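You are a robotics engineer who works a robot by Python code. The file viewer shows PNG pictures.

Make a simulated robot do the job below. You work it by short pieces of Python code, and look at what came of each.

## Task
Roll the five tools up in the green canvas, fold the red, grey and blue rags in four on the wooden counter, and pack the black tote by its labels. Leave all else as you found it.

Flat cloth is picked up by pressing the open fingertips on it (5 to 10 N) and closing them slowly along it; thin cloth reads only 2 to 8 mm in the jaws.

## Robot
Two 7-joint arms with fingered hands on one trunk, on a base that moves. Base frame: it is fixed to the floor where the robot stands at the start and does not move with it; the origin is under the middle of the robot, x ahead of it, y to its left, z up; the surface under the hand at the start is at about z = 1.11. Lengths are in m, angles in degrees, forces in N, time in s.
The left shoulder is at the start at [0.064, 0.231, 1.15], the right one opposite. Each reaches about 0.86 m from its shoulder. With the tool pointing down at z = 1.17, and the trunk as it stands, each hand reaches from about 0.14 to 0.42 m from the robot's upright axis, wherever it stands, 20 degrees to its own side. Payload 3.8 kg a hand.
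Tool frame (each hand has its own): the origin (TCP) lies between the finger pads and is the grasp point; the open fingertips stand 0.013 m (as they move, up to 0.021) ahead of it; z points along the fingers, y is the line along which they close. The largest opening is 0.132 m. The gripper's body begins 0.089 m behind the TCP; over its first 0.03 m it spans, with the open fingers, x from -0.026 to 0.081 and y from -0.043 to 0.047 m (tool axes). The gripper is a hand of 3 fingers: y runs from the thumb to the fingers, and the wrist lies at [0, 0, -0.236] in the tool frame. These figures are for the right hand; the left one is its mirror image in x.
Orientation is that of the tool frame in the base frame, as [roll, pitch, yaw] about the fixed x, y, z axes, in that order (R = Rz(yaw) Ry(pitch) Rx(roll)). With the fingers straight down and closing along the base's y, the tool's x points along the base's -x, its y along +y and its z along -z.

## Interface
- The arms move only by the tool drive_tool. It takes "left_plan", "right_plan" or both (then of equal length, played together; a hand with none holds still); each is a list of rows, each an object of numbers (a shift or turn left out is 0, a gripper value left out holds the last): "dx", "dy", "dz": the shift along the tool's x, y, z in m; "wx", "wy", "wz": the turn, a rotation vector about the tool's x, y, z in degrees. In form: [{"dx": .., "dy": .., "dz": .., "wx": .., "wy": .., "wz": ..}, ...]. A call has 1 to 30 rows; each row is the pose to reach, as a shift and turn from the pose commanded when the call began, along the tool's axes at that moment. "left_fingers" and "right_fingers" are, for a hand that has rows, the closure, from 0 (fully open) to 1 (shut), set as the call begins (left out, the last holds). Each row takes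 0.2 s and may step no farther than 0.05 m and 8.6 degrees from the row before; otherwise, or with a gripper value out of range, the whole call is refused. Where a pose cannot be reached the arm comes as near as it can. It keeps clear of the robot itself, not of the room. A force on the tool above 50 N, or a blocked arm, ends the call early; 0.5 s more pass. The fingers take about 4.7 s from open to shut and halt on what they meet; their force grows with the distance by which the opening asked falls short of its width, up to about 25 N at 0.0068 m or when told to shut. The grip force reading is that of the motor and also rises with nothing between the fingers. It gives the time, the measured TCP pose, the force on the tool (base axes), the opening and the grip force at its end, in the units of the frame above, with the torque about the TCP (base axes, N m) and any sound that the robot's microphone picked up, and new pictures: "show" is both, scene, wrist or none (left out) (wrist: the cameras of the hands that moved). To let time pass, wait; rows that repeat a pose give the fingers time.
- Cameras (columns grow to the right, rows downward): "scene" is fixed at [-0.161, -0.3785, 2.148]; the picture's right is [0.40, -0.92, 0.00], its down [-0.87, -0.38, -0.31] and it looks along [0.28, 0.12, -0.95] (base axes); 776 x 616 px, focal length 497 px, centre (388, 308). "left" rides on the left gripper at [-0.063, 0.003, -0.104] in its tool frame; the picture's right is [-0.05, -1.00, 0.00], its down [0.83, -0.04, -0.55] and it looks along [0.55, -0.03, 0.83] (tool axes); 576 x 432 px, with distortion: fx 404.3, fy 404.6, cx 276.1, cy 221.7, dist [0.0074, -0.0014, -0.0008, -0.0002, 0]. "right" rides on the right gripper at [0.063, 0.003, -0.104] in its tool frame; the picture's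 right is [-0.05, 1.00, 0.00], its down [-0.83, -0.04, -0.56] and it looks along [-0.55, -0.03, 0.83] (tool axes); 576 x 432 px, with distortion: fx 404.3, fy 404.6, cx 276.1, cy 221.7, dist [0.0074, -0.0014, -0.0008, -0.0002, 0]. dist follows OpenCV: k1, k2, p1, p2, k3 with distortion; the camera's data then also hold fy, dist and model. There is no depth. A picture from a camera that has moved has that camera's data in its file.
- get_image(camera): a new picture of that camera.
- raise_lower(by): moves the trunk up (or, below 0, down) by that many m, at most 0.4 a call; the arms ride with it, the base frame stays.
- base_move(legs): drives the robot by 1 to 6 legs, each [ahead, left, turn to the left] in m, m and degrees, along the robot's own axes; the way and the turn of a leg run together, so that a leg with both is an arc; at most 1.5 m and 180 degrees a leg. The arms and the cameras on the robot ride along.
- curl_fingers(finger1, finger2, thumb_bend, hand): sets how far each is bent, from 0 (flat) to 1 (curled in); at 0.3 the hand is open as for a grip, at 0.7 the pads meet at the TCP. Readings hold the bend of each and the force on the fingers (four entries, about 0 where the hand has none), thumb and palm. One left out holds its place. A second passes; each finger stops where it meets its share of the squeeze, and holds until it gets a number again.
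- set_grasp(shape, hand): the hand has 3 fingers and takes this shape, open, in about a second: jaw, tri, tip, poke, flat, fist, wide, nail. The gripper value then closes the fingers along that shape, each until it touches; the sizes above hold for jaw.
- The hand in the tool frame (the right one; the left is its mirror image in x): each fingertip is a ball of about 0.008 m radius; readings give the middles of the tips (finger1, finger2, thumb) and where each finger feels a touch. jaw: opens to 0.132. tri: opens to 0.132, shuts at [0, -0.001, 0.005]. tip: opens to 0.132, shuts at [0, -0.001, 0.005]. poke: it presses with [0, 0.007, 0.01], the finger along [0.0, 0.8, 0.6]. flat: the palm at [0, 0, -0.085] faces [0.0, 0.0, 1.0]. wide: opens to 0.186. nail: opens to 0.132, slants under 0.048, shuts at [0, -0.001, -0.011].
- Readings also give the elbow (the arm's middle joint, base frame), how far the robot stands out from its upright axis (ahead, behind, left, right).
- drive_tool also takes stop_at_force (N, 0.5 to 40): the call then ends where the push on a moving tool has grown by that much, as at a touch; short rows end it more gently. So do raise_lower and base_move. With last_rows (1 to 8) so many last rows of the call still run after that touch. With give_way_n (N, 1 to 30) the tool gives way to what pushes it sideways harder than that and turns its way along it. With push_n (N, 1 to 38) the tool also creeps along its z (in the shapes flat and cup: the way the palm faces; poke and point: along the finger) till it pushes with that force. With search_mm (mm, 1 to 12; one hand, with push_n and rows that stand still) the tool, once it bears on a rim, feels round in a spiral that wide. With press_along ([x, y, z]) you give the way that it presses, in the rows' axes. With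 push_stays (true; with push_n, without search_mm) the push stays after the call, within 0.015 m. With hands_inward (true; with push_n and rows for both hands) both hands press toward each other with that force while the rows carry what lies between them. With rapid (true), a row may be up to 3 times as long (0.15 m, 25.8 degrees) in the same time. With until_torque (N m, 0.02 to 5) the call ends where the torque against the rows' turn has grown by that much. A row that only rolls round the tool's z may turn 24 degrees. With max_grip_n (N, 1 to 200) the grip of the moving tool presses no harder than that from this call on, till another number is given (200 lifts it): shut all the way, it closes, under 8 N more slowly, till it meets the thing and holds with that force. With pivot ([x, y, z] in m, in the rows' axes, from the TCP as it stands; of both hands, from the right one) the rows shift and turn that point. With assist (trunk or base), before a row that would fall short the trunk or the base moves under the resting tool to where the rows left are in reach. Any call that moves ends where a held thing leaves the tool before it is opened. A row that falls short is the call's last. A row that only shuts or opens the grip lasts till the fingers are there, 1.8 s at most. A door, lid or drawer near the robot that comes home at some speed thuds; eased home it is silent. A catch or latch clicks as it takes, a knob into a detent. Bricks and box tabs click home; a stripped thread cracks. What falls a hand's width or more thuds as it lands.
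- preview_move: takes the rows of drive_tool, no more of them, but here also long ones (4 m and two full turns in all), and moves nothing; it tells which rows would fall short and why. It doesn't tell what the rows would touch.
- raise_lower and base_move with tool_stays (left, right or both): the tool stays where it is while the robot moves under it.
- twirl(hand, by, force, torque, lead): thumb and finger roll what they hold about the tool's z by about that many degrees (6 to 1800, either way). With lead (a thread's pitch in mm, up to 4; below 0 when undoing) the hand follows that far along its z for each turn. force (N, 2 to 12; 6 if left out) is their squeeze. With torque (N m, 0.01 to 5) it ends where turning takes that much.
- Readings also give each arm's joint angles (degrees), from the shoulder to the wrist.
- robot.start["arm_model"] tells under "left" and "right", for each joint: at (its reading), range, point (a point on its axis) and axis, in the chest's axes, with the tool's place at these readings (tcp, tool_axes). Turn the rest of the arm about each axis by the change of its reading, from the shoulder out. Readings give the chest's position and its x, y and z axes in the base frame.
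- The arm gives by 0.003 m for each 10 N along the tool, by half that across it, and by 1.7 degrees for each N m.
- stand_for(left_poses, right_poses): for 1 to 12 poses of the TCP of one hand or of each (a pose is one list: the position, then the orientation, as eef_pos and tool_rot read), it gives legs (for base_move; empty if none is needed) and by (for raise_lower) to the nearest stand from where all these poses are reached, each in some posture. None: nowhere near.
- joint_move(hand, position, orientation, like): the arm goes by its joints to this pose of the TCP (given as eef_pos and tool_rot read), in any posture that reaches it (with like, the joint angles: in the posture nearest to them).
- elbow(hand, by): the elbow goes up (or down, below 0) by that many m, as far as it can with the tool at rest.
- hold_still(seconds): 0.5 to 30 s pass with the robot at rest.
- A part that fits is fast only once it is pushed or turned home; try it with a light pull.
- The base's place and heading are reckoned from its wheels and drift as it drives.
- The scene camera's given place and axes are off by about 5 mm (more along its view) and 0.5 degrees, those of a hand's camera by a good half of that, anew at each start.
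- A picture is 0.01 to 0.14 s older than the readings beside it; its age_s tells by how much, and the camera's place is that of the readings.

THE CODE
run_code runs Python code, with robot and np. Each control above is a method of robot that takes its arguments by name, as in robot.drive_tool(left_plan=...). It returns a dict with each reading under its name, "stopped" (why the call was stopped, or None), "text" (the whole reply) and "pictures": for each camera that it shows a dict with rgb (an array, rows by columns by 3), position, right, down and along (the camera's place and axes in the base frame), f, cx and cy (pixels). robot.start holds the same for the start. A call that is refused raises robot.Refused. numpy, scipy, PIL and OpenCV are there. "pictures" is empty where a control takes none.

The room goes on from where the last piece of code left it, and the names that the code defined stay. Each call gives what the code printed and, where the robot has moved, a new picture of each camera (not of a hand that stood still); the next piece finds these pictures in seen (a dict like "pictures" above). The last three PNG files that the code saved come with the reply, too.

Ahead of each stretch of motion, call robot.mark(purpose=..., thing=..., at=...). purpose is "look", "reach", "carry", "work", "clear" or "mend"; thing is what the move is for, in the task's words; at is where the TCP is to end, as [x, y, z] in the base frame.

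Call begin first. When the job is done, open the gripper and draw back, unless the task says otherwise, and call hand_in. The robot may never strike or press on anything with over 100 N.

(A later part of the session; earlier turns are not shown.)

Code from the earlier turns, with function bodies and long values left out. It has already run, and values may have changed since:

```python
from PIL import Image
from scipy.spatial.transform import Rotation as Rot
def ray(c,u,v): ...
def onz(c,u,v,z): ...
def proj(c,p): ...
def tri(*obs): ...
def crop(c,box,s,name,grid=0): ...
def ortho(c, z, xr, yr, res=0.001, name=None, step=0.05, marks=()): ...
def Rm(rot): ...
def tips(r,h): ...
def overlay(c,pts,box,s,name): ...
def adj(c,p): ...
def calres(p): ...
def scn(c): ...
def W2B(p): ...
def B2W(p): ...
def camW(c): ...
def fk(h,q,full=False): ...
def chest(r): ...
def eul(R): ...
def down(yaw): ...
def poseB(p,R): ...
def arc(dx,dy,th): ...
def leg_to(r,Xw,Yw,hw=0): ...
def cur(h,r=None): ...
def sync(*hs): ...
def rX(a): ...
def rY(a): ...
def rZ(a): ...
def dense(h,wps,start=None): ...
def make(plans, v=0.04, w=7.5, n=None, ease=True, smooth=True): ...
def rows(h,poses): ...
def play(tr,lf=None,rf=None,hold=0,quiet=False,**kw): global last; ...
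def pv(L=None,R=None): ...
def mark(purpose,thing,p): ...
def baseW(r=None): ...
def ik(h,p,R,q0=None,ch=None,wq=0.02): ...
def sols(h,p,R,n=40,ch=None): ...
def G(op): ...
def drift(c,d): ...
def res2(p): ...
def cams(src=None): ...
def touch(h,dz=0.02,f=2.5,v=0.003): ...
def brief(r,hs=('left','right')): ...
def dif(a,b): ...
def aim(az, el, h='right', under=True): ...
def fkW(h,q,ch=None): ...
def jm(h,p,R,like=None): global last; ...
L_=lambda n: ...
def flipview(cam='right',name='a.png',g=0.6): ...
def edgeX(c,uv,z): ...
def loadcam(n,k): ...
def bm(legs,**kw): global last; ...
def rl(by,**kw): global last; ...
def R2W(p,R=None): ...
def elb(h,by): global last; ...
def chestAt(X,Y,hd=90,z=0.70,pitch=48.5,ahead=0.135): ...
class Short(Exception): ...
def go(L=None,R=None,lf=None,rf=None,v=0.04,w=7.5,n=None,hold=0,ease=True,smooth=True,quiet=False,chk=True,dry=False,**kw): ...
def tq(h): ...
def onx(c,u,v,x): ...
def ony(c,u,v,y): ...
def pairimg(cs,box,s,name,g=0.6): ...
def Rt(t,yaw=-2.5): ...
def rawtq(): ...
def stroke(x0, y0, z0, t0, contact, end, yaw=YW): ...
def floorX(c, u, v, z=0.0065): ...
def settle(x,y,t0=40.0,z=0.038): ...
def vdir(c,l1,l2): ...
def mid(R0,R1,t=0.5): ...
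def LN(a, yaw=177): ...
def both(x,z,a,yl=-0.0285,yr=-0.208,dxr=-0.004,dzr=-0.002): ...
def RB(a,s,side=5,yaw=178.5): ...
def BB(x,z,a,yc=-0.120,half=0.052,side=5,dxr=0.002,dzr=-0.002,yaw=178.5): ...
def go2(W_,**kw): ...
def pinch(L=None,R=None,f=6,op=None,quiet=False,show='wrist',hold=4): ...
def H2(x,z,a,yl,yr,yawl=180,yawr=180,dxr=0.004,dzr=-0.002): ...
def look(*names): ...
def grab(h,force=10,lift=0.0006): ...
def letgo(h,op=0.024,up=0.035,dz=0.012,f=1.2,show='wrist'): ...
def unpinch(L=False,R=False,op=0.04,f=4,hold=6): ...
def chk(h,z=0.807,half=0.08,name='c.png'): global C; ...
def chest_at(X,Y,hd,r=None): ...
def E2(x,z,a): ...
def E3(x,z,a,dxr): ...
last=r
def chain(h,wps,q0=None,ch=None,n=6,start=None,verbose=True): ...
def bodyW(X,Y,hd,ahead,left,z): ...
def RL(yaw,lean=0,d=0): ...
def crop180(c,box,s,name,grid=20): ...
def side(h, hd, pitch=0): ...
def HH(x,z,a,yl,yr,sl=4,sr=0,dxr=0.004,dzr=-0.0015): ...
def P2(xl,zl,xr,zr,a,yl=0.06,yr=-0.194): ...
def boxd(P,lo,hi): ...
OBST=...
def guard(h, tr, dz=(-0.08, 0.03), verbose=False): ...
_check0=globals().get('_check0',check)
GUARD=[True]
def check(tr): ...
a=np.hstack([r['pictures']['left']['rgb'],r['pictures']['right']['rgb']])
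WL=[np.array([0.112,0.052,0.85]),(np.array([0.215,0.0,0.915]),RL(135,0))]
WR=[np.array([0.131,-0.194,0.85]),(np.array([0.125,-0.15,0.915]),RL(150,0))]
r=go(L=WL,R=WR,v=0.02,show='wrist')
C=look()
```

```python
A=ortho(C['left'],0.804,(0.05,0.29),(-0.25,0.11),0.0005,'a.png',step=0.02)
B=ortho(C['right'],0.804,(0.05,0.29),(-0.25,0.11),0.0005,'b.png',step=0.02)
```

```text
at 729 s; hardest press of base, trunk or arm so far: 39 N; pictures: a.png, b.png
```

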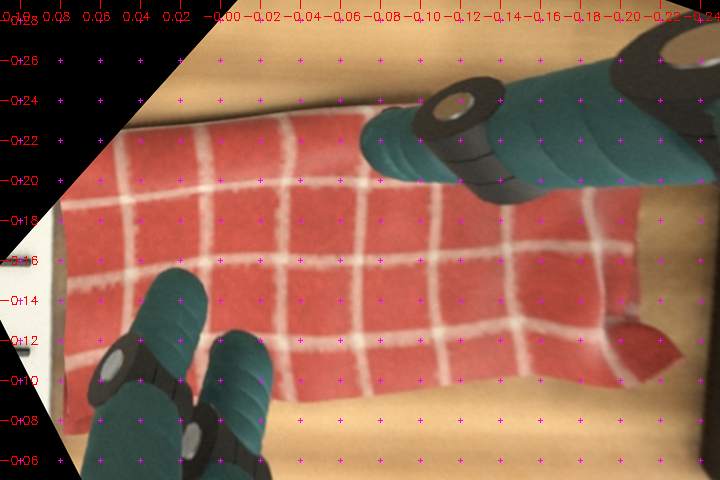

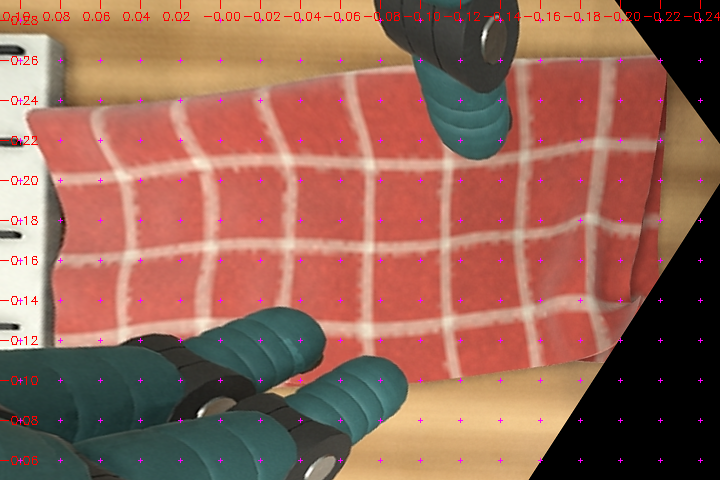

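```python
mark('reach','red rag',[0.215,-0.069,0.816])
RLf=RL(92,-5); RRn=RL(94,4)
r=go(L=[(np.array([0.216,-0.066,0.865]),RLf),(np.array([0.215,-0.069,0.824]),RLf)],R=[(np.array([0.125,-0.078,0.865]),RRn),(np.array([0.126,-0.073,0.823]),RRn)],lf=G(0.05),rf=G(0.05),v=0.025,w=7,show='wrist')
print(B2W(r['left_elbow']),B2W(r['right_elbow']))
chk('left',0.804,0.07,'a.png'); chk('right',0.804,0.07,'b.png')
```

```text
t=731.7 hardest press of base, trunk or arm so far: 39 N
  L p=[ 0.2147 -0.0689  0.8234] z=[-0.09  0.   -1.  ] y=[-0.04  1.    0.  ] F=[0.4 0.1 0.4] open=0.0505 grip=0.0 ff=[0.0, 0.0, 0.0, 0.1, 0.1] q=[99, 34, -75, 78, -91, 87, -24]
  R p=[ 0.1261 -0.0736  0.8233] z=[ 0.07  0.   -1.  ] y=[-0.07  1.   -0.  ] F=[ 0.3  1.  -1.8] open=0.0503 grip=0.1 ff=[0.1, 0.0, 0.0, 0.1, 0.0] q=[137, 25, -123, 101, -69, 43, 173]
[0.0827 0.1861 1.0901] [ 0.0547 -0.2815  1.2671]
[array([ 0.2251, -0.0349,  0.8173]), array([ 0.2012, -0.0356,  0.8193]), array([ 0.2158, -0.1029,  0.82  ])]
[array([ 0.112 , -0.0414,  0.8173]), array([ 0.1356, -0.0388,  0.8193]), array([ 0.1292, -0.1077,  0.8188])]
at 732 s; hardest press of base, trunk or arm so far: 39 N; pictures: scene, right, left, a.png, b.png
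```

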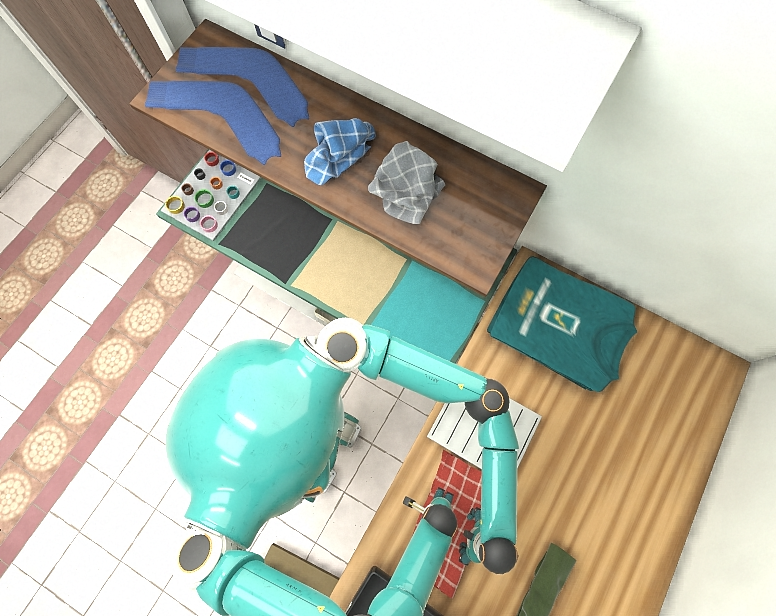

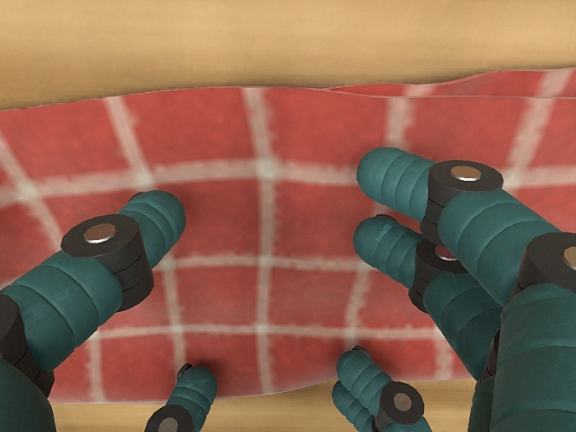

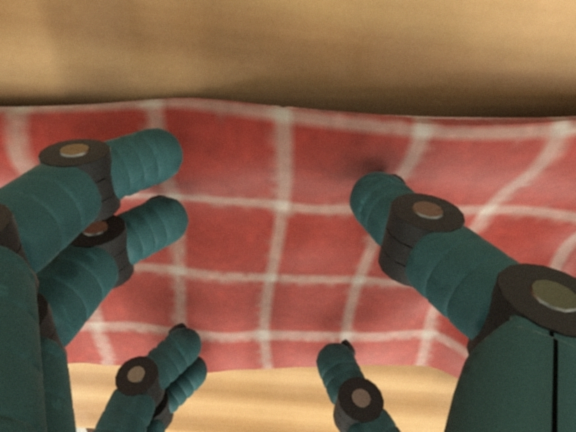

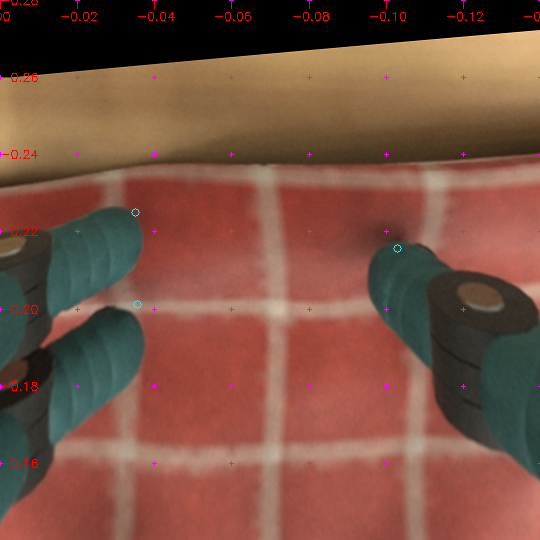

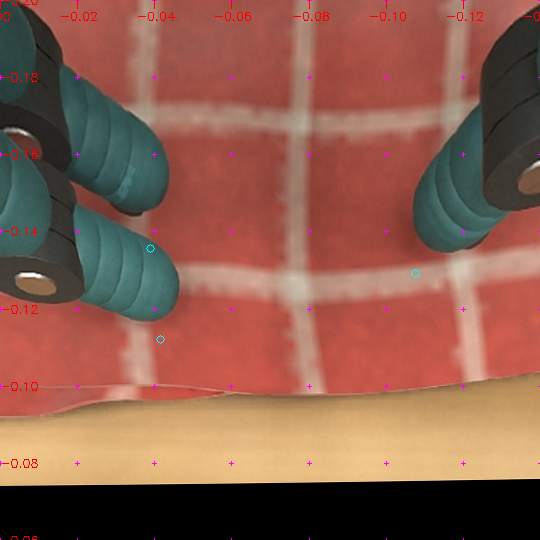

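```python
mark('work','red rag',[0.215,-0.069,0.816])
r=go(L=[np.array([0.215,-0.069,0.817])],R=[np.array([0.126,-0.0745,0.816])],n=1,quiet=True)
r=pinch(True,True,f=7,hold=6)
print(last['left_fingertips'],last['right_fingertips'])
a=np.hstack([r['pictures']['left']['rgb'],r['pictures']['right']['rgb']]); Image.fromarray(a).save('a.png')
r=go(L=[np.array([0.215,-0.069,0.85])],R=[np.array([0.126,-0.0745,0.849])],v=0.012,hold=1,show='wrist')
print(last['left_fingertips'],last['right_fingertips'])
```

```text
pressed {'left': np.float64(0.8135), 'right': np.float64(0.814)} {'left': 7.9, 'right': 9.1}
t=738.5 hardest press of base, trunk or arm so far: 39 N
  L p=[ 0.213  -0.0688  0.8148] z=[-0.09  0.   -1.  ] y=[-0.04  1.    0.  ] F=[-1.2  0.6  6.1] open=0.0000 grip=25.1 ff=[0.1, 0.0, 0.0, 0.1, 0.0] q=[98, 34, -75, 77, -92, 86, -24]
  R p=[ 0.1273 -0.0733  0.8133] z=[ 0.07  0.   -1.  ] y=[-0.07  1.   -0.  ] F=[2.  0.5 8.2] open=0.0075 grip=24.5 ff=[0.0, 0.0, 0.0, 0.0, 0.1] q=[136, 24, -125, 100, -69, 41, 173]
[[-0.0125, 0.0123, 0.0043], [0.012, 0.0081, 0.0071], [0.0004, -0.0054, 0.0042]] [[0.0123, 0.0089, 0.0028], [-0.0123, 0.007, 0.0059], [0.0004, -0.0065, 0.0017]]
t=741.2 hardest press of base, trunk or arm so far: 39 N
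  L p=[ 0.214  -0.0695  0.8483] z=[-0.09  0.   -1.  ] y=[-0.04  1.    0.  ] F=[-4.9 -0.2  0.3] open=0.0000 grip=25.3 ff=[0.1, 0.1, 0.0, 0.0, 0.0] q=[101, 35, -74, 78, -89, 89, -23]
  R p=[ 0.1268 -0.0762  0.8471] z=[ 0.07  0.   -1.  ] y=[-0.07  1.   -0.  ] F=[ 5.5  1.4 -2. ] open=0.0055 grip=24.6 ff=[0.0, 0.0, 0.1, 0.1, 0.1] q=[140, 27, -123, 102, -66, 44, 171]
[[-0.0123, 0.0103, 0.004], [0.012, 0.0081, 0.0071], [0.0004, -0.0054, 0.0042]] [[0.0114, 0.0071, 0.0034], [-0.0123, 0.007, 0.0059], [0.0004, -0.0065, 0.0017]]
at 741 s; hardest press of base, trunk or arm so far: 39 N; pictures: scene, right, left, a.png
```

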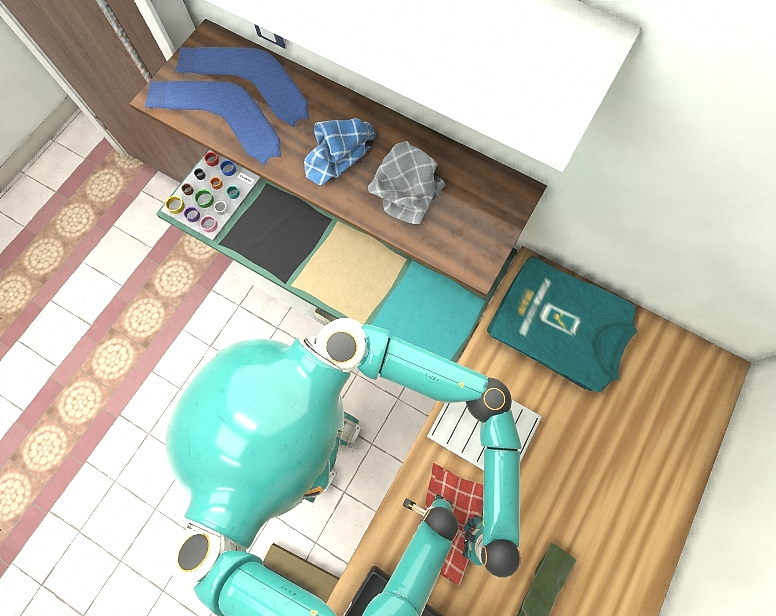

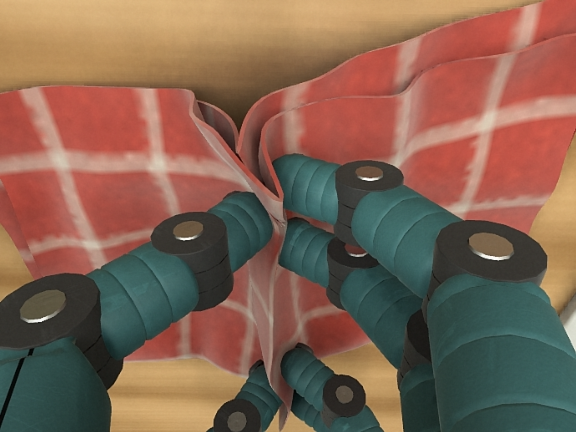

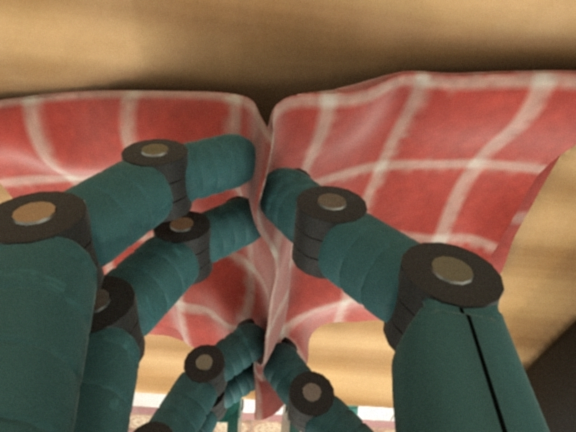

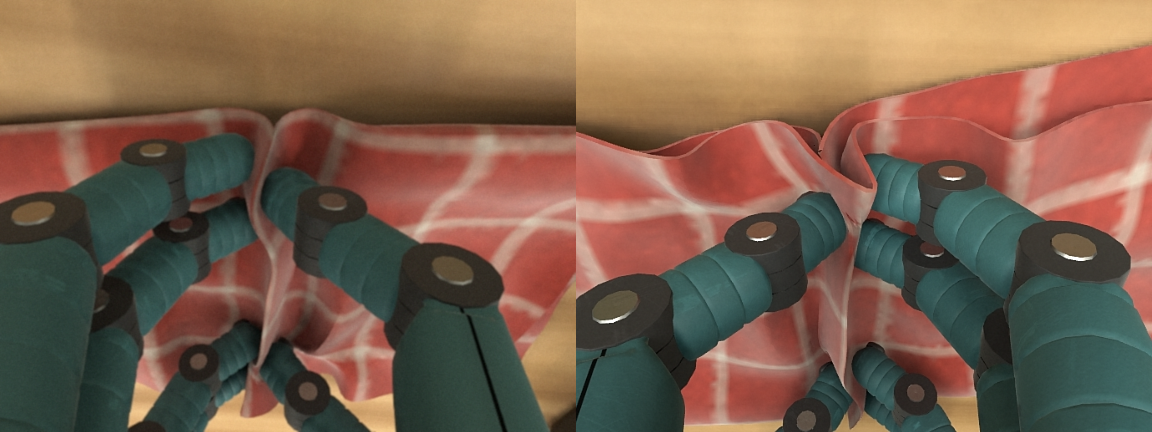

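```python
OFFR=np.array([0.007,-0.004,-0.001])
def FM(c,psi,s,a=0,d=0,sl=5,sr=4,off=None):
    c=np.array(c,float); u=np.array([np.cos(np.radians(psi-90)),np.sin(np.radians(psi-90)),0]); T=rZ(d)@rY(-a)@rZ(-d)
    return (c+s*u,T@RL(psi,-sl,psi-90)),(c-s*u+(OFFR if off is None else off),T@RL(psi,sr,psi-90))
s=0.0445
mark('work','red rag',[0.275,0.048,0.825])
W_=[FM([0.167,-0.069,0.90],93,s),FM([0.18,-0.065,0.96],105,s),FM([0.29,-0.025,0.975],150,s,14,20),FM([0.385,0.003,0.955],180,s,28,0,off=np.array([0.006,0.001,-0.001]))]
r=go2(W_,v=0.025,w=6.5,hold=2,show='wrist')
print(B2W(r['left_elbow']),B2W(r['right_elbow']))
```

```text
t=745.5 hardest press of base, trunk or arm so far: 39 N
  L p=[0.3863 0.0475 0.9535] z=[ 0.47 -0.09 -0.88] y=[-0.88 -0.   -0.47] F=[ 0.2 -2.3  0.1] open=0.0000 grip=24.9 ff=[0.0, 0.0, 0.0, 0.0, 0.0] q=[102, 52, -68, 78, -107, 71, 50]
  R p=[ 0.3892 -0.0413  0.9513] z=[ 0.46  0.08 -0.88] y=[-0.89 -0.   -0.46] F=[ 0.5  2.8 -2. ] open=0.0055 grip=25.0 ff=[0.0, 0.1, 0.0, 0.0, 0.0] q=[126, 20, -106, 51, -78, 56, 57]
[0.0592 0.273  1.1452] [ 0.0698 -0.2655  1.212 ]
at 746 s; hardest press of base, trunk or arm so far: 39 N; pictures: scene, right, left
```

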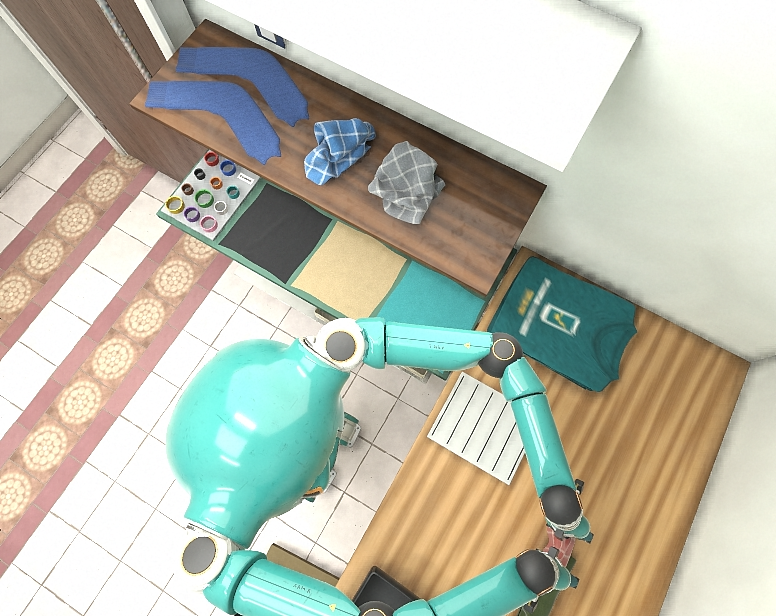

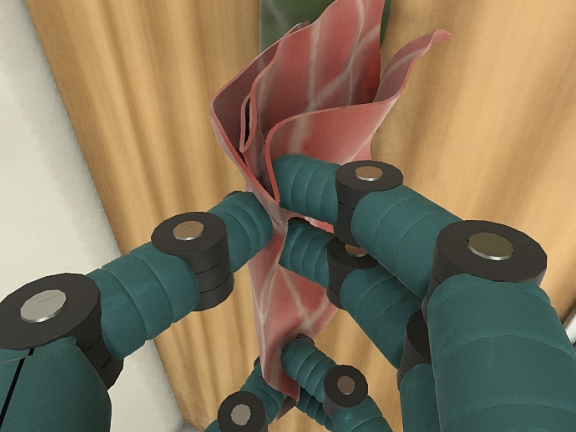

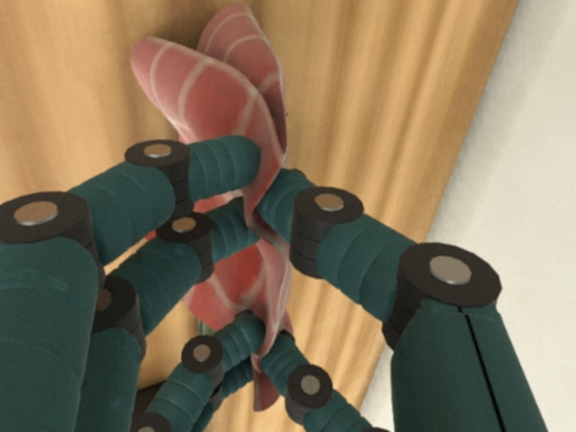

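```python
C=cams(last['pictures'])
for z in (0.82,0.83,0.84): print(z,onz(C['left'],135,45,z).round(3),onz(C['left'],240,4,z).round(3),onz(C['right'],450,33,z).round(3),onz(C['right'],350,0,z).round(3), 'roll',onz(C['right'],391,10,0.81).round(3))
```

```text
0.82 [0.377 0.058 0.82 ] [0.434 0.074 0.82 ] [ 0.364 -0.06   0.82 ] [ 0.414 -0.072  0.82 ] roll [ 0.395 -0.066  0.81 ]
0.83 [0.375 0.061 0.83 ] [0.429 0.076 0.83 ] [ 0.363 -0.062  0.83 ] [ 0.41  -0.074  0.83 ] roll [ 0.395 -0.066  0.81 ]
0.84 [0.373 0.064 0.84 ] [0.425 0.078 0.84 ] [ 0.362 -0.065  0.84 ] [ 0.407 -0.076  0.84 ] roll [ 0.395 -0.066  0.81 ]
at 746 s; hardest press of base, trunk or arm so far: 39 N; pictures: none, as the robot has not moved
```

```python
mark('carry','red rag',[0.31,0.16,0.825])
of=np.array([0.004,0.001,-0.001])
r=go2([FM([0.36,0.06,0.972],180,s,30,0,off=of)],v=0.025,quiet=True)
r=bm([[0.06,0.03,0]])
pl,pr=cur('left')[0],cur('right')[0]; print(pl,pr)
W_=[FM([0.415,0.118,0.955],180,s,28,0,off=of),FM([0.385,0.118,0.925],180,s,26,0,off=of),FM([0.335,0.118,0.865],180,s,25,0,off=of),FM([0.30,0.118,0.832],180,s,25,0,off=of)]
go2(W_,v=0.018,dry=True)
```

```text
t=748.7 hardest press of base, trunk or arm so far: 39 N
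  L p=[0.4238 0.1341 0.9686] z=[ 0.5  -0.09 -0.86] y=[-0.87  0.   -0.5 ] F=[ 0.2 -2.9 -0.1] open=0.0000 grip=25.0 ff=[0.0, 0.0, 0.0, 0.0, 0.0] q=[99, 64, -66, 90, -106, 70, 50]
  R p=[0.4246 0.0453 0.9671] z=[ 0.49  0.08 -0.87] y=[-0.87 -0.   -0.5 ] F=[ 0.3  3.1 -2.7] open=0.0055 grip=25.4 ff=[0.0, 0.1, 0.0, 0.1, 0.0] q=[130, 15, -106, 51, -80, 58, 64]
base (array([-0.2458, -0.0645]), np.float64(-0.33072459280036526)) elbows [0.09 0.36 1.15] [ 0.12 -0.2   1.22] [0.7, 0.28, 0.5, 0.31]
[0.4238 0.1341 0.9686] [0.4246 0.0453 0.9671]
GUARD left {'wall shelf': (-0.03, 12, array([0.02, 0.42, 1.07]))}
dry False 13
at 749 s; hardest press of base, trunk or arm so far: 39 N; pictures: scene, right, left
```

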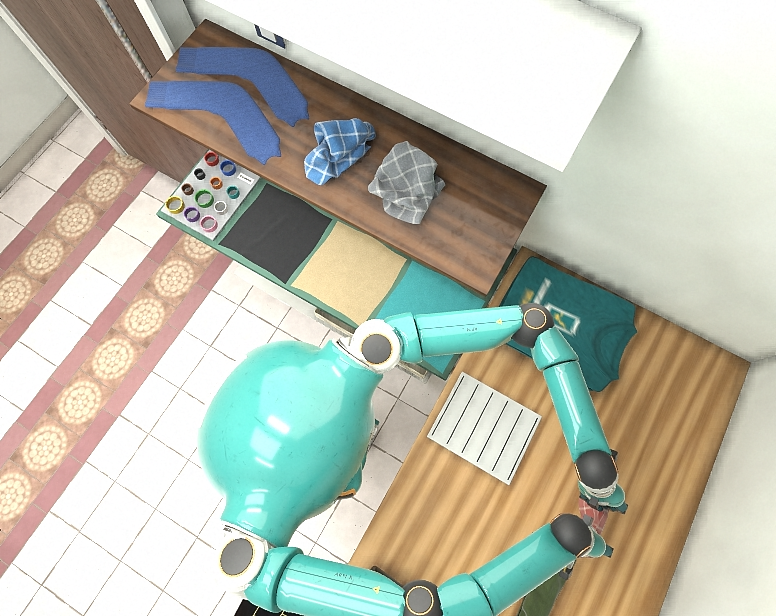

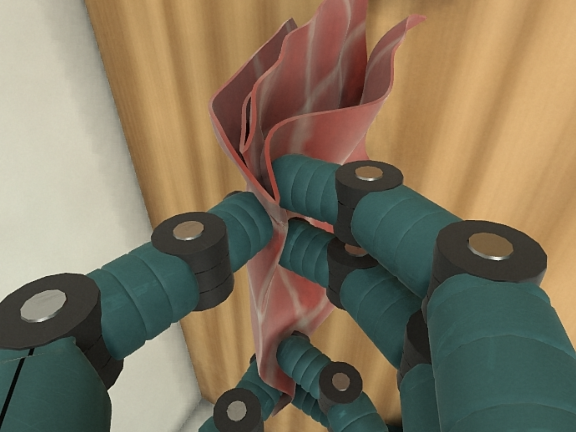

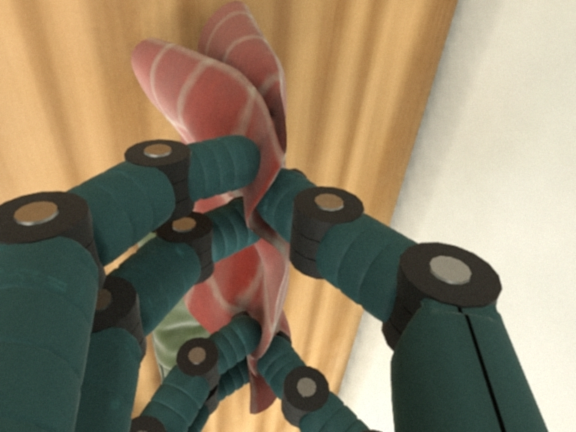

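```python
r=elb('left',0.13); sync()
W_=[FM([0.42,0.115,0.955],180,s,28,0,off=of),FM([0.39,0.115,0.925],180,s,26,0,off=of),FM([0.342,0.115,0.865],180,s,22,0,off=of),FM([0.31,0.115,0.832],180,s,20,0,off=of)]
tr=make({'left':[w[0] for w in W_],'right':[w[1] for w in W_]},0.018); guard('left',tr['left'],verbose=True)
```

```text
t=754.3 hardest press of base, trunk or arm so far: 39 N
  L p=[0.4229 0.1333 0.969 ] z=[ 0.5  -0.09 -0.86] y=[-0.87  0.01 -0.5 ] F=[ 0.1 -1.8  0.1] open=0.0000 grip=24.7 ff=[0.0, 0.0, 0.0, 0.0, 0.1] q=[134, 62, -122, 90, -82, 41, 53]
elbow [0.077 0.315 1.281] [0.7, 0.28, 0.46, 0.31]
GUARD left {'wall shelf': (0.031, 12, array([0.06, 0.39, 1.18]))}
at 755 s; hardest press of base, trunk or arm so far: 39 N; pictures: scene
```

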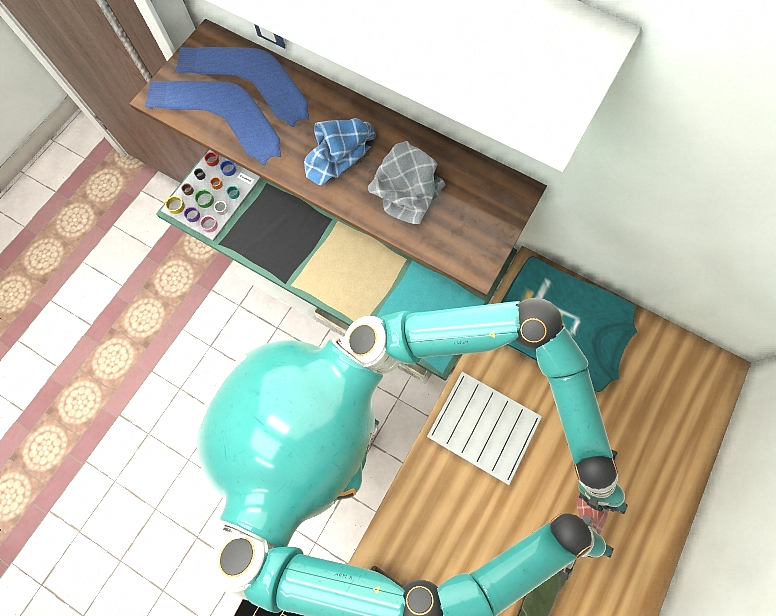

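```python
r=go2(W_[:3],v=0.018,show='wrist'); print(B2W(r['left_elbow']))
a=np.hstack([r['pictures']['left']['rgb'],r['pictures']['right']['rgb']]); Image.fromarray(a).save('a.png')
if B2W(r['left_elbow'])[2]>1.2:
    r=go2(W_[3:],v=0.015,show='wrist'); print(B2W(r['left_elbow']))
```

```text
t=757.3 hardest press of base, trunk or arm so far: 39 N
  L p=[0.3426 0.1591 0.8651] z=[ 0.37 -0.09 -0.92] y=[-0.93 -0.   -0.37] F=[ 0.5 -2.6  0.3] open=0.0000 grip=25.4 ff=[0.1, 0.1, 0.0, 0.0, 0.0] q=[126, 67, -124, 103, -94, 38, 63]
  R p=[0.3464 0.0714 0.8641] z=[ 0.37  0.07 -0.92] y=[-0.93 -0.   -0.38] F=[-0.2  2.6 -2.1] open=0.0055 grip=25.0 ff=[0.1, 0.0, 0.1, 0.1, 0.1] q=[125, 11, -109, 61, -82, 55, 76]
[0.0713 0.3507 1.2469]
t=758.6 hardest press of base, trunk or arm so far: 39 N
  L p=[0.31   0.1587 0.8324] z=[ 0.34 -0.09 -0.94] y=[-0.94 -0.   -0.34] F=[ 0.4 -2.5  0.3] open=0.0000 grip=25.1 ff=[0.1, 0.1, 0.0, 0.1, 0.0] q=[122, 68, -122, 108, -101, 39, 70]
  R p=[0.3145 0.0713 0.8312] z=[ 0.35  0.07 -0.94] y=[-0.94 -0.   -0.35] F=[-0.   3.5 -1.9] open=0.0055 grip=24.7 ff=[0.0, 0.0, 0.0, 0.1, 0.0] q=[125, 11, -110, 67, -85, 52, 83]
[0.0697 0.3615 1.23  ]
at 759 s; hardest press of base, trunk or arm so far: 39 N; pictures: scene, right, left, a.png
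```

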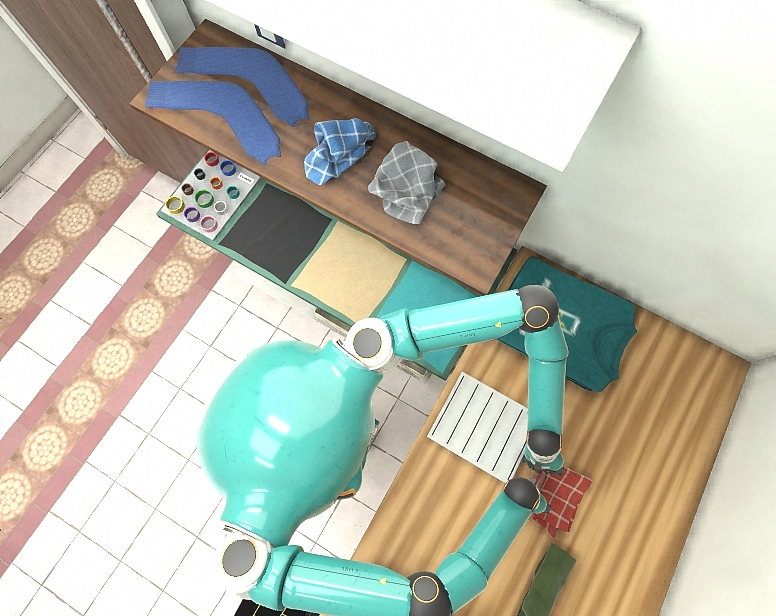

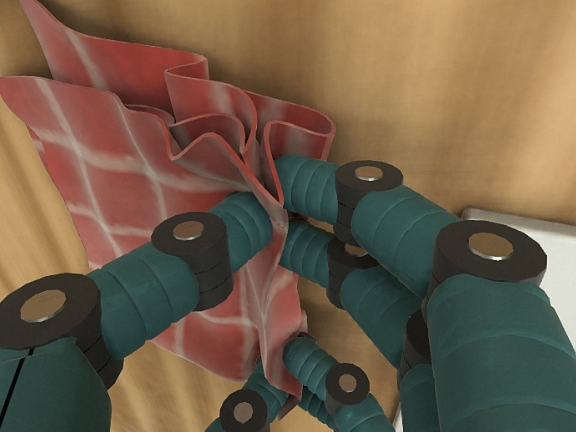

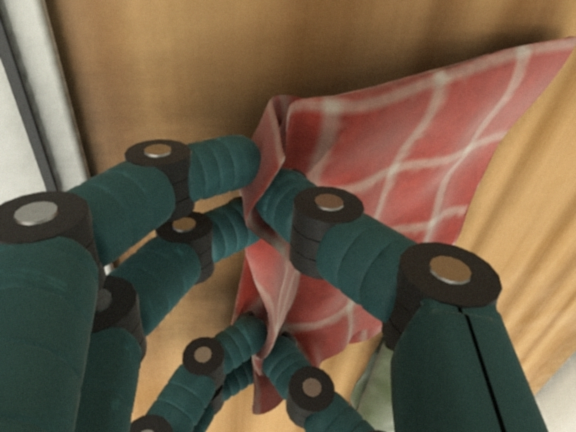

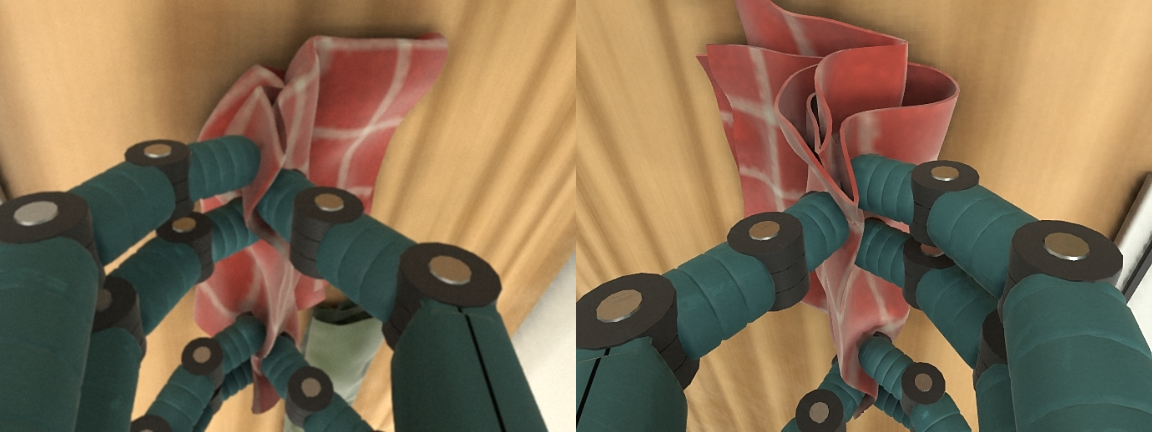

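```python
r=go2([FM([0.297,0.115,0.83],180,s,22,0,off=of)],n=2,quiet=True)
mark('clear','red rag',[0.29,0.16,0.90])
r=go2([FM([0.297,0.115,0.836],180,s,22,0,off=of)],n=4,ease=False,hold=2,lf=G(0.045),rf=G(0.045),chk=False,quiet=True)
r=go2([FM([0.292,0.115,0.865],180,s,20,0,off=of),FM([0.30,0.11,0.91],180,s+0.005,15,0,off=of)],v=0.018,show='wrist'); print(B2W(r['left_elbow']))
C=look(); ortho(C['left'],0.806,(0.24,0.48),(-0.02,0.24),0.0004,'a.png',step=0.02); ortho(C['right'],0.806,(0.24,0.48),(-0.02,0.24),0.0004,'b.png',step=0.02)
```

```text
GUARD left {'wall shelf': (0.008, 0, array([0.04, 0.41, 1.16]))}
Traceback (most recent call last):
  File "code275", line 5, in <module>
    r=go2([FM([0.292,0.115,0.865],180,s,20,0,off=of),FM([0.30,0.11,0.91],180,s+0.005,15,0,off=of)],v=0.018,show='wrist'); print(B2W(r['left_elbow']))
  File "code133", line 4, in go2
    def go2(W_,**kw): return go(L=[w[0] for w in W_],R=[w[1] for w in W_],**kw)
                             ~~^^^^^^^^^^^^^^^^^^^^^^^^^^^^^^^^^^^^^^^^^^^^^^^^
  File "code65", line 15, in go
    if chk and len(next(iter(tr.values())))>2 and not check(tr): raise Short()
                                                                 ^^^^^^^^^^^^^
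Short
at 761 s; hardest press of base, trunk or arm so far: 39 N; pictures: scene, right, left
```

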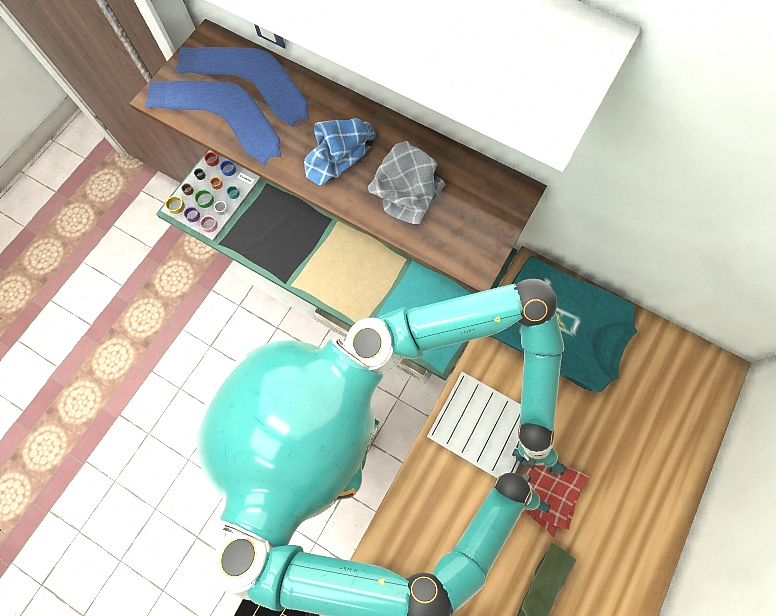

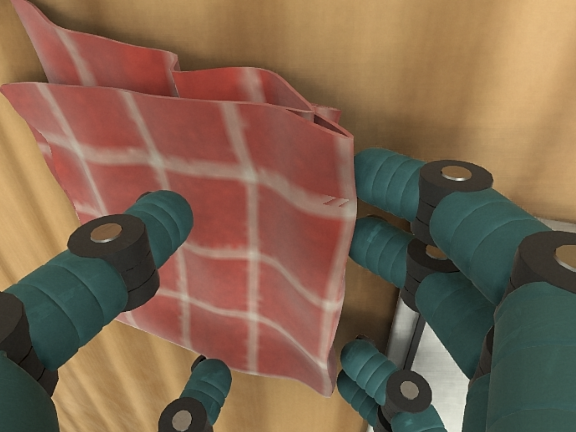

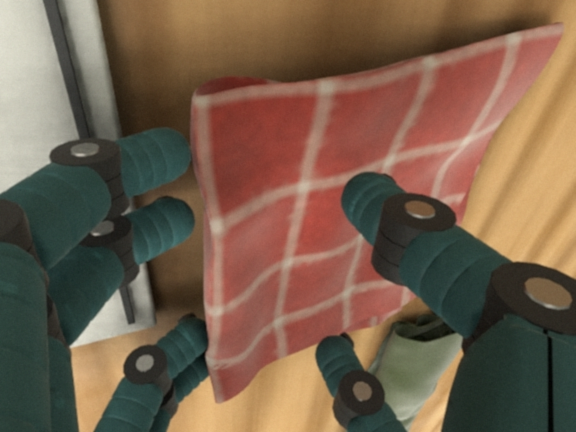

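```python
guard.__defaults__=((-0.04,0.03),False)
r=go2([FM([0.294,0.115,0.865],180,s,20,0,off=of),FM([0.31,0.11,0.93],180,s+0.01,10,0,off=of)],v=0.02,show='wrist'); print(B2W(r['left_elbow']))
C=look(); ortho(C['left'],0.808,(0.24,0.48),(-0.02,0.24),0.0004,'a.png',step=0.02); ortho(C['right'],0.808,(0.24,0.48),(-0.02,0.24),0.0004,'b.png',step=0.02)
```

```text
t=762.8 hardest press of base, trunk or arm so far: 39 N
  L p=[0.3099 0.1639 0.9312] z=[ 0.17 -0.09 -0.98] y=[-0.99  0.   -0.17] F=[0.4 0.2 0.2] open=0.0455 grip=0.0 ff=[0.1, 0.1, 0.0, 0.0, 0.0] q=[131, 71, -116, 100, -72, 57, 46]
  R p=[0.3142 0.0554 0.9297] z=[ 0.17  0.07 -0.98] y=[-0.98  0.   -0.17] F=[-0.1  1.1 -2.4] open=0.0457 grip=0.0 ff=[0.0, 0.0, 0.1, 0.1, 0.0] q=[129, 17, -101, 61, -68, 68, 66]
[0.0527 0.3626 1.2659]
at 763 s; hardest press of base, trunk or arm so far: 39 N; pictures: scene, right, left, a.png, b.png
```

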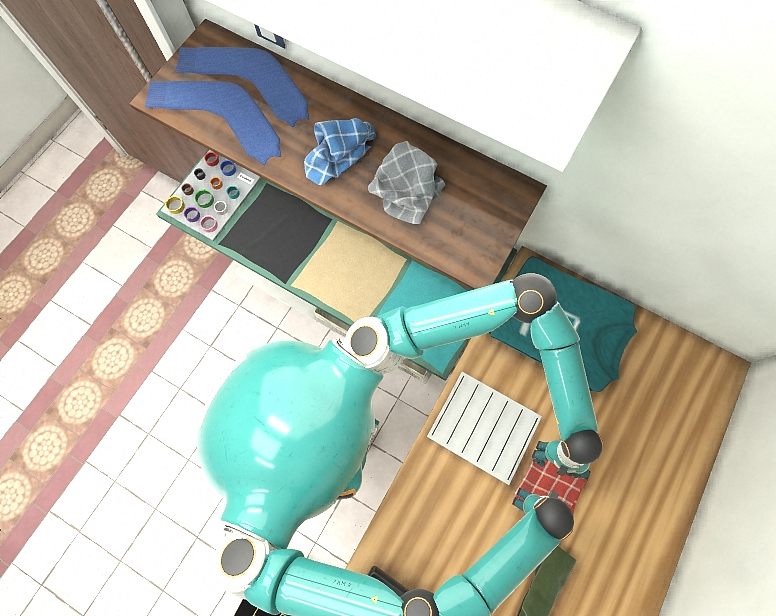

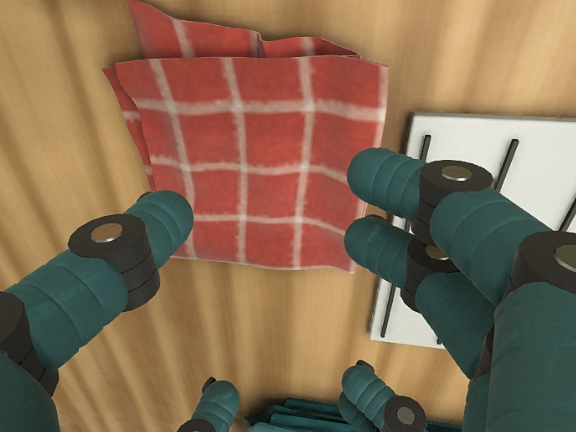

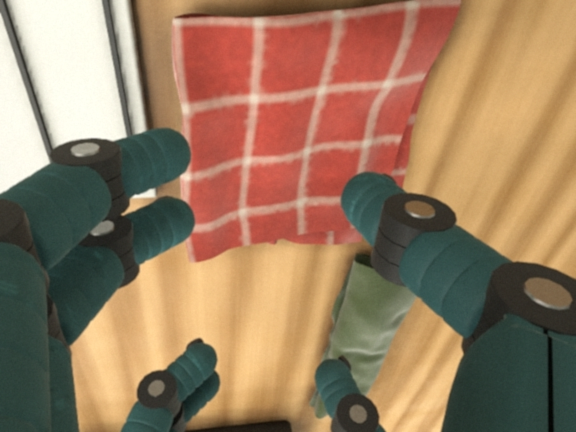

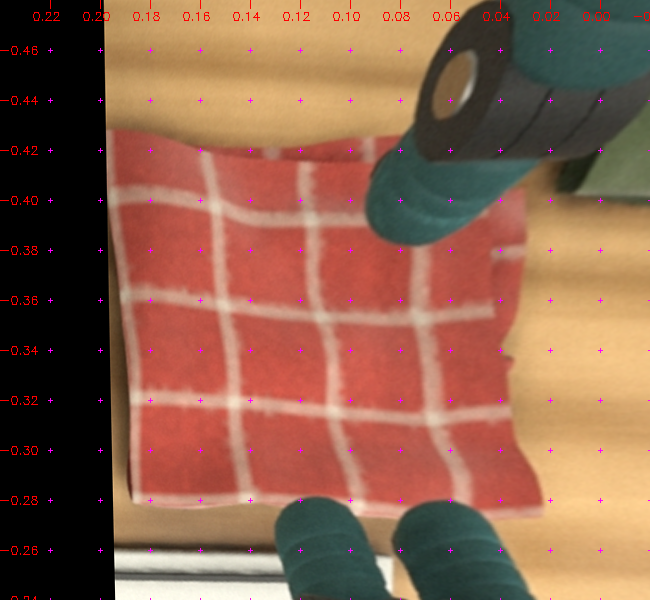

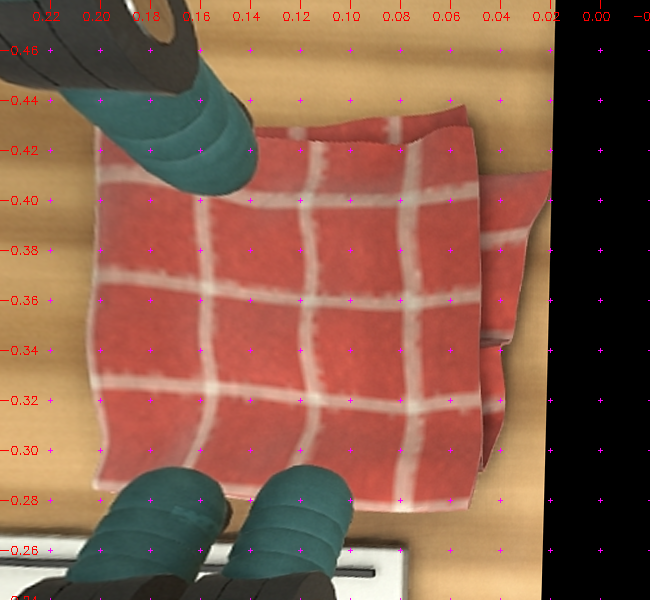

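```python
ims=[look('scene')['scene'] for i in range(4)]
CS=dict(ims[0]); CS['rgb']=np.mean([c['rgb'].astype(float) for c in ims],0).astype(np.uint8)
ortho(CS,1.118,(-0.42,-0.20),(0.42,0.68),0.0003,'a.png',step=0.02)
ortho(CS,1.118,(-0.62,-0.40),(0.42,0.68),0.0003,'b.png',step=0.02)
```

```text
at 763 s; hardest press of base, trunk or arm so far: 39 N; pictures: a.png, b.png
```

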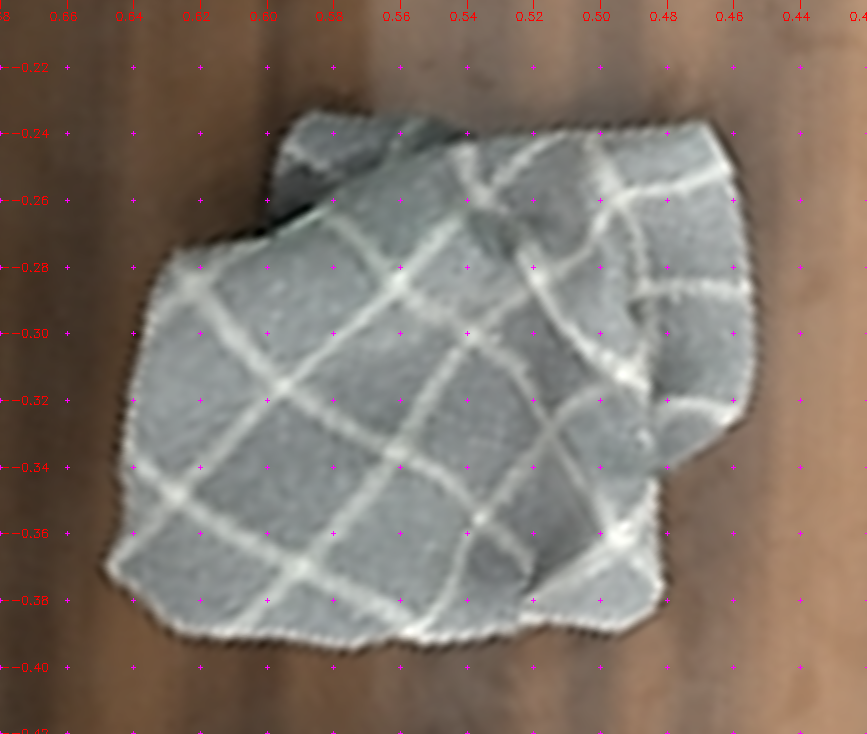

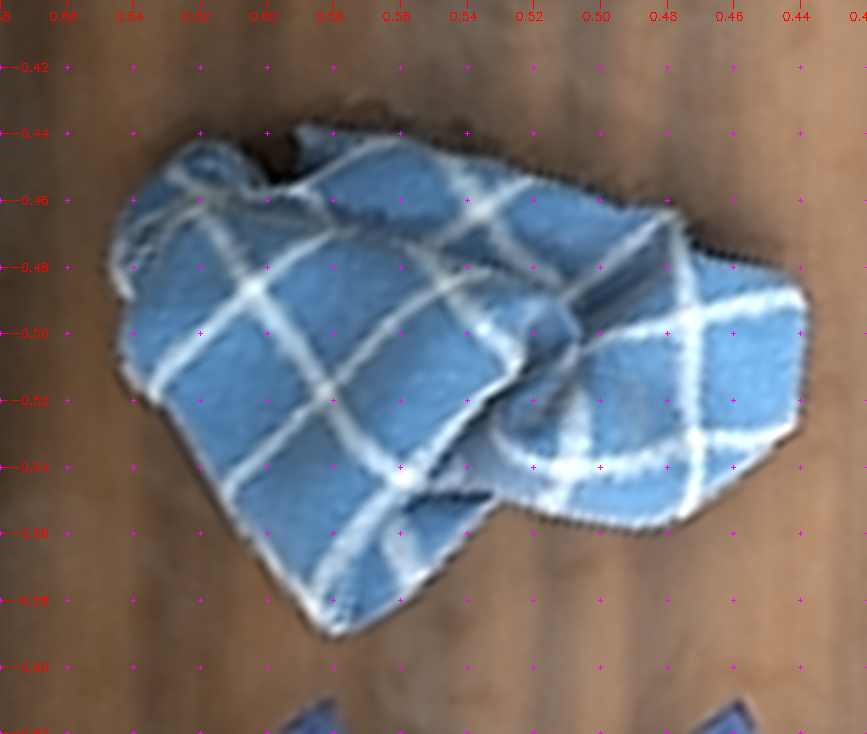

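```python
def preturn(Xb,Yb,hd,pW,RWn):
    # pose to take now so that, after the base has gone to (Xb,Yb,hd), the hand is at pW,RWn
    b,h0=baseW(); Z=rZ(h0-hd); return np.r_[b,0]+Z@(np.array(pW)-[Xb,Yb,0]),Z@RWn
def body(ahead,left,z,R):
    b,h0=baseW(); return bodyW(b[0],b[1],h0,ahead,left,z),rZ(h0)@R
mark('reach','grey rag',[-0.28,0.482,1.125])
pl,Rl=preturn(-0.29,-0.10,58,[-0.28,0.455,1.20],RL(180,10,80)); print(pl)
WL=[(np.array([0.28,0.19,1.07]),RL(150,10)),(pl,Rl)]
WR=[(np.array([0.25,-0.12,0.97]),RL(180,5)),body(0.40,-0.275,1.0,down(180))]
r=go(L=WL,R=WR,lf=G(0.05),rf=G(0.05),v=0.045,w=8)
print(B2W(r['left_elbow']),B2W(r['right_elbow']))
C=look('scene'); ortho(C['scene'],0.808,(0.2,0.5),(-0.1,0.3),0.0006,'a.png',step=0.02)
```

```text
[0.2321 0.2185 1.2   ]
t=765.5 hardest press of base, trunk or arm so far: 39 N
  L p=[0.2315 0.2192 1.2009] z=[ 0.16  0.06 -0.98] y=[-0.52  0.85 -0.03] F=[0.7 0.3 0.2] open=0.0495 grip=0.1 ff=[0.1, 0.1, 0.0, 0.0, 0.0] q=[155, 80, -102, 93, -64, 102, -17]
  R p=[ 0.1527 -0.3422  1.0002] z=[ 0.01 -0.   -1.  ] y=[-1.    0.   -0.01] F=[-0.1  0.9 -2.1] open=0.0505 grip=0.2 ff=[0.0, 0.1, 0.0, 0.0, 0.0] q=[140, 91, -109, 123, -69, 81, 54]
[-0.0253  0.3826  1.3351] [-0.046  -0.5634  1.2739]
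at 765 s; hardest press of base, trunk or arm so far: 39 N; pictures: scene, right, left, a.png
```

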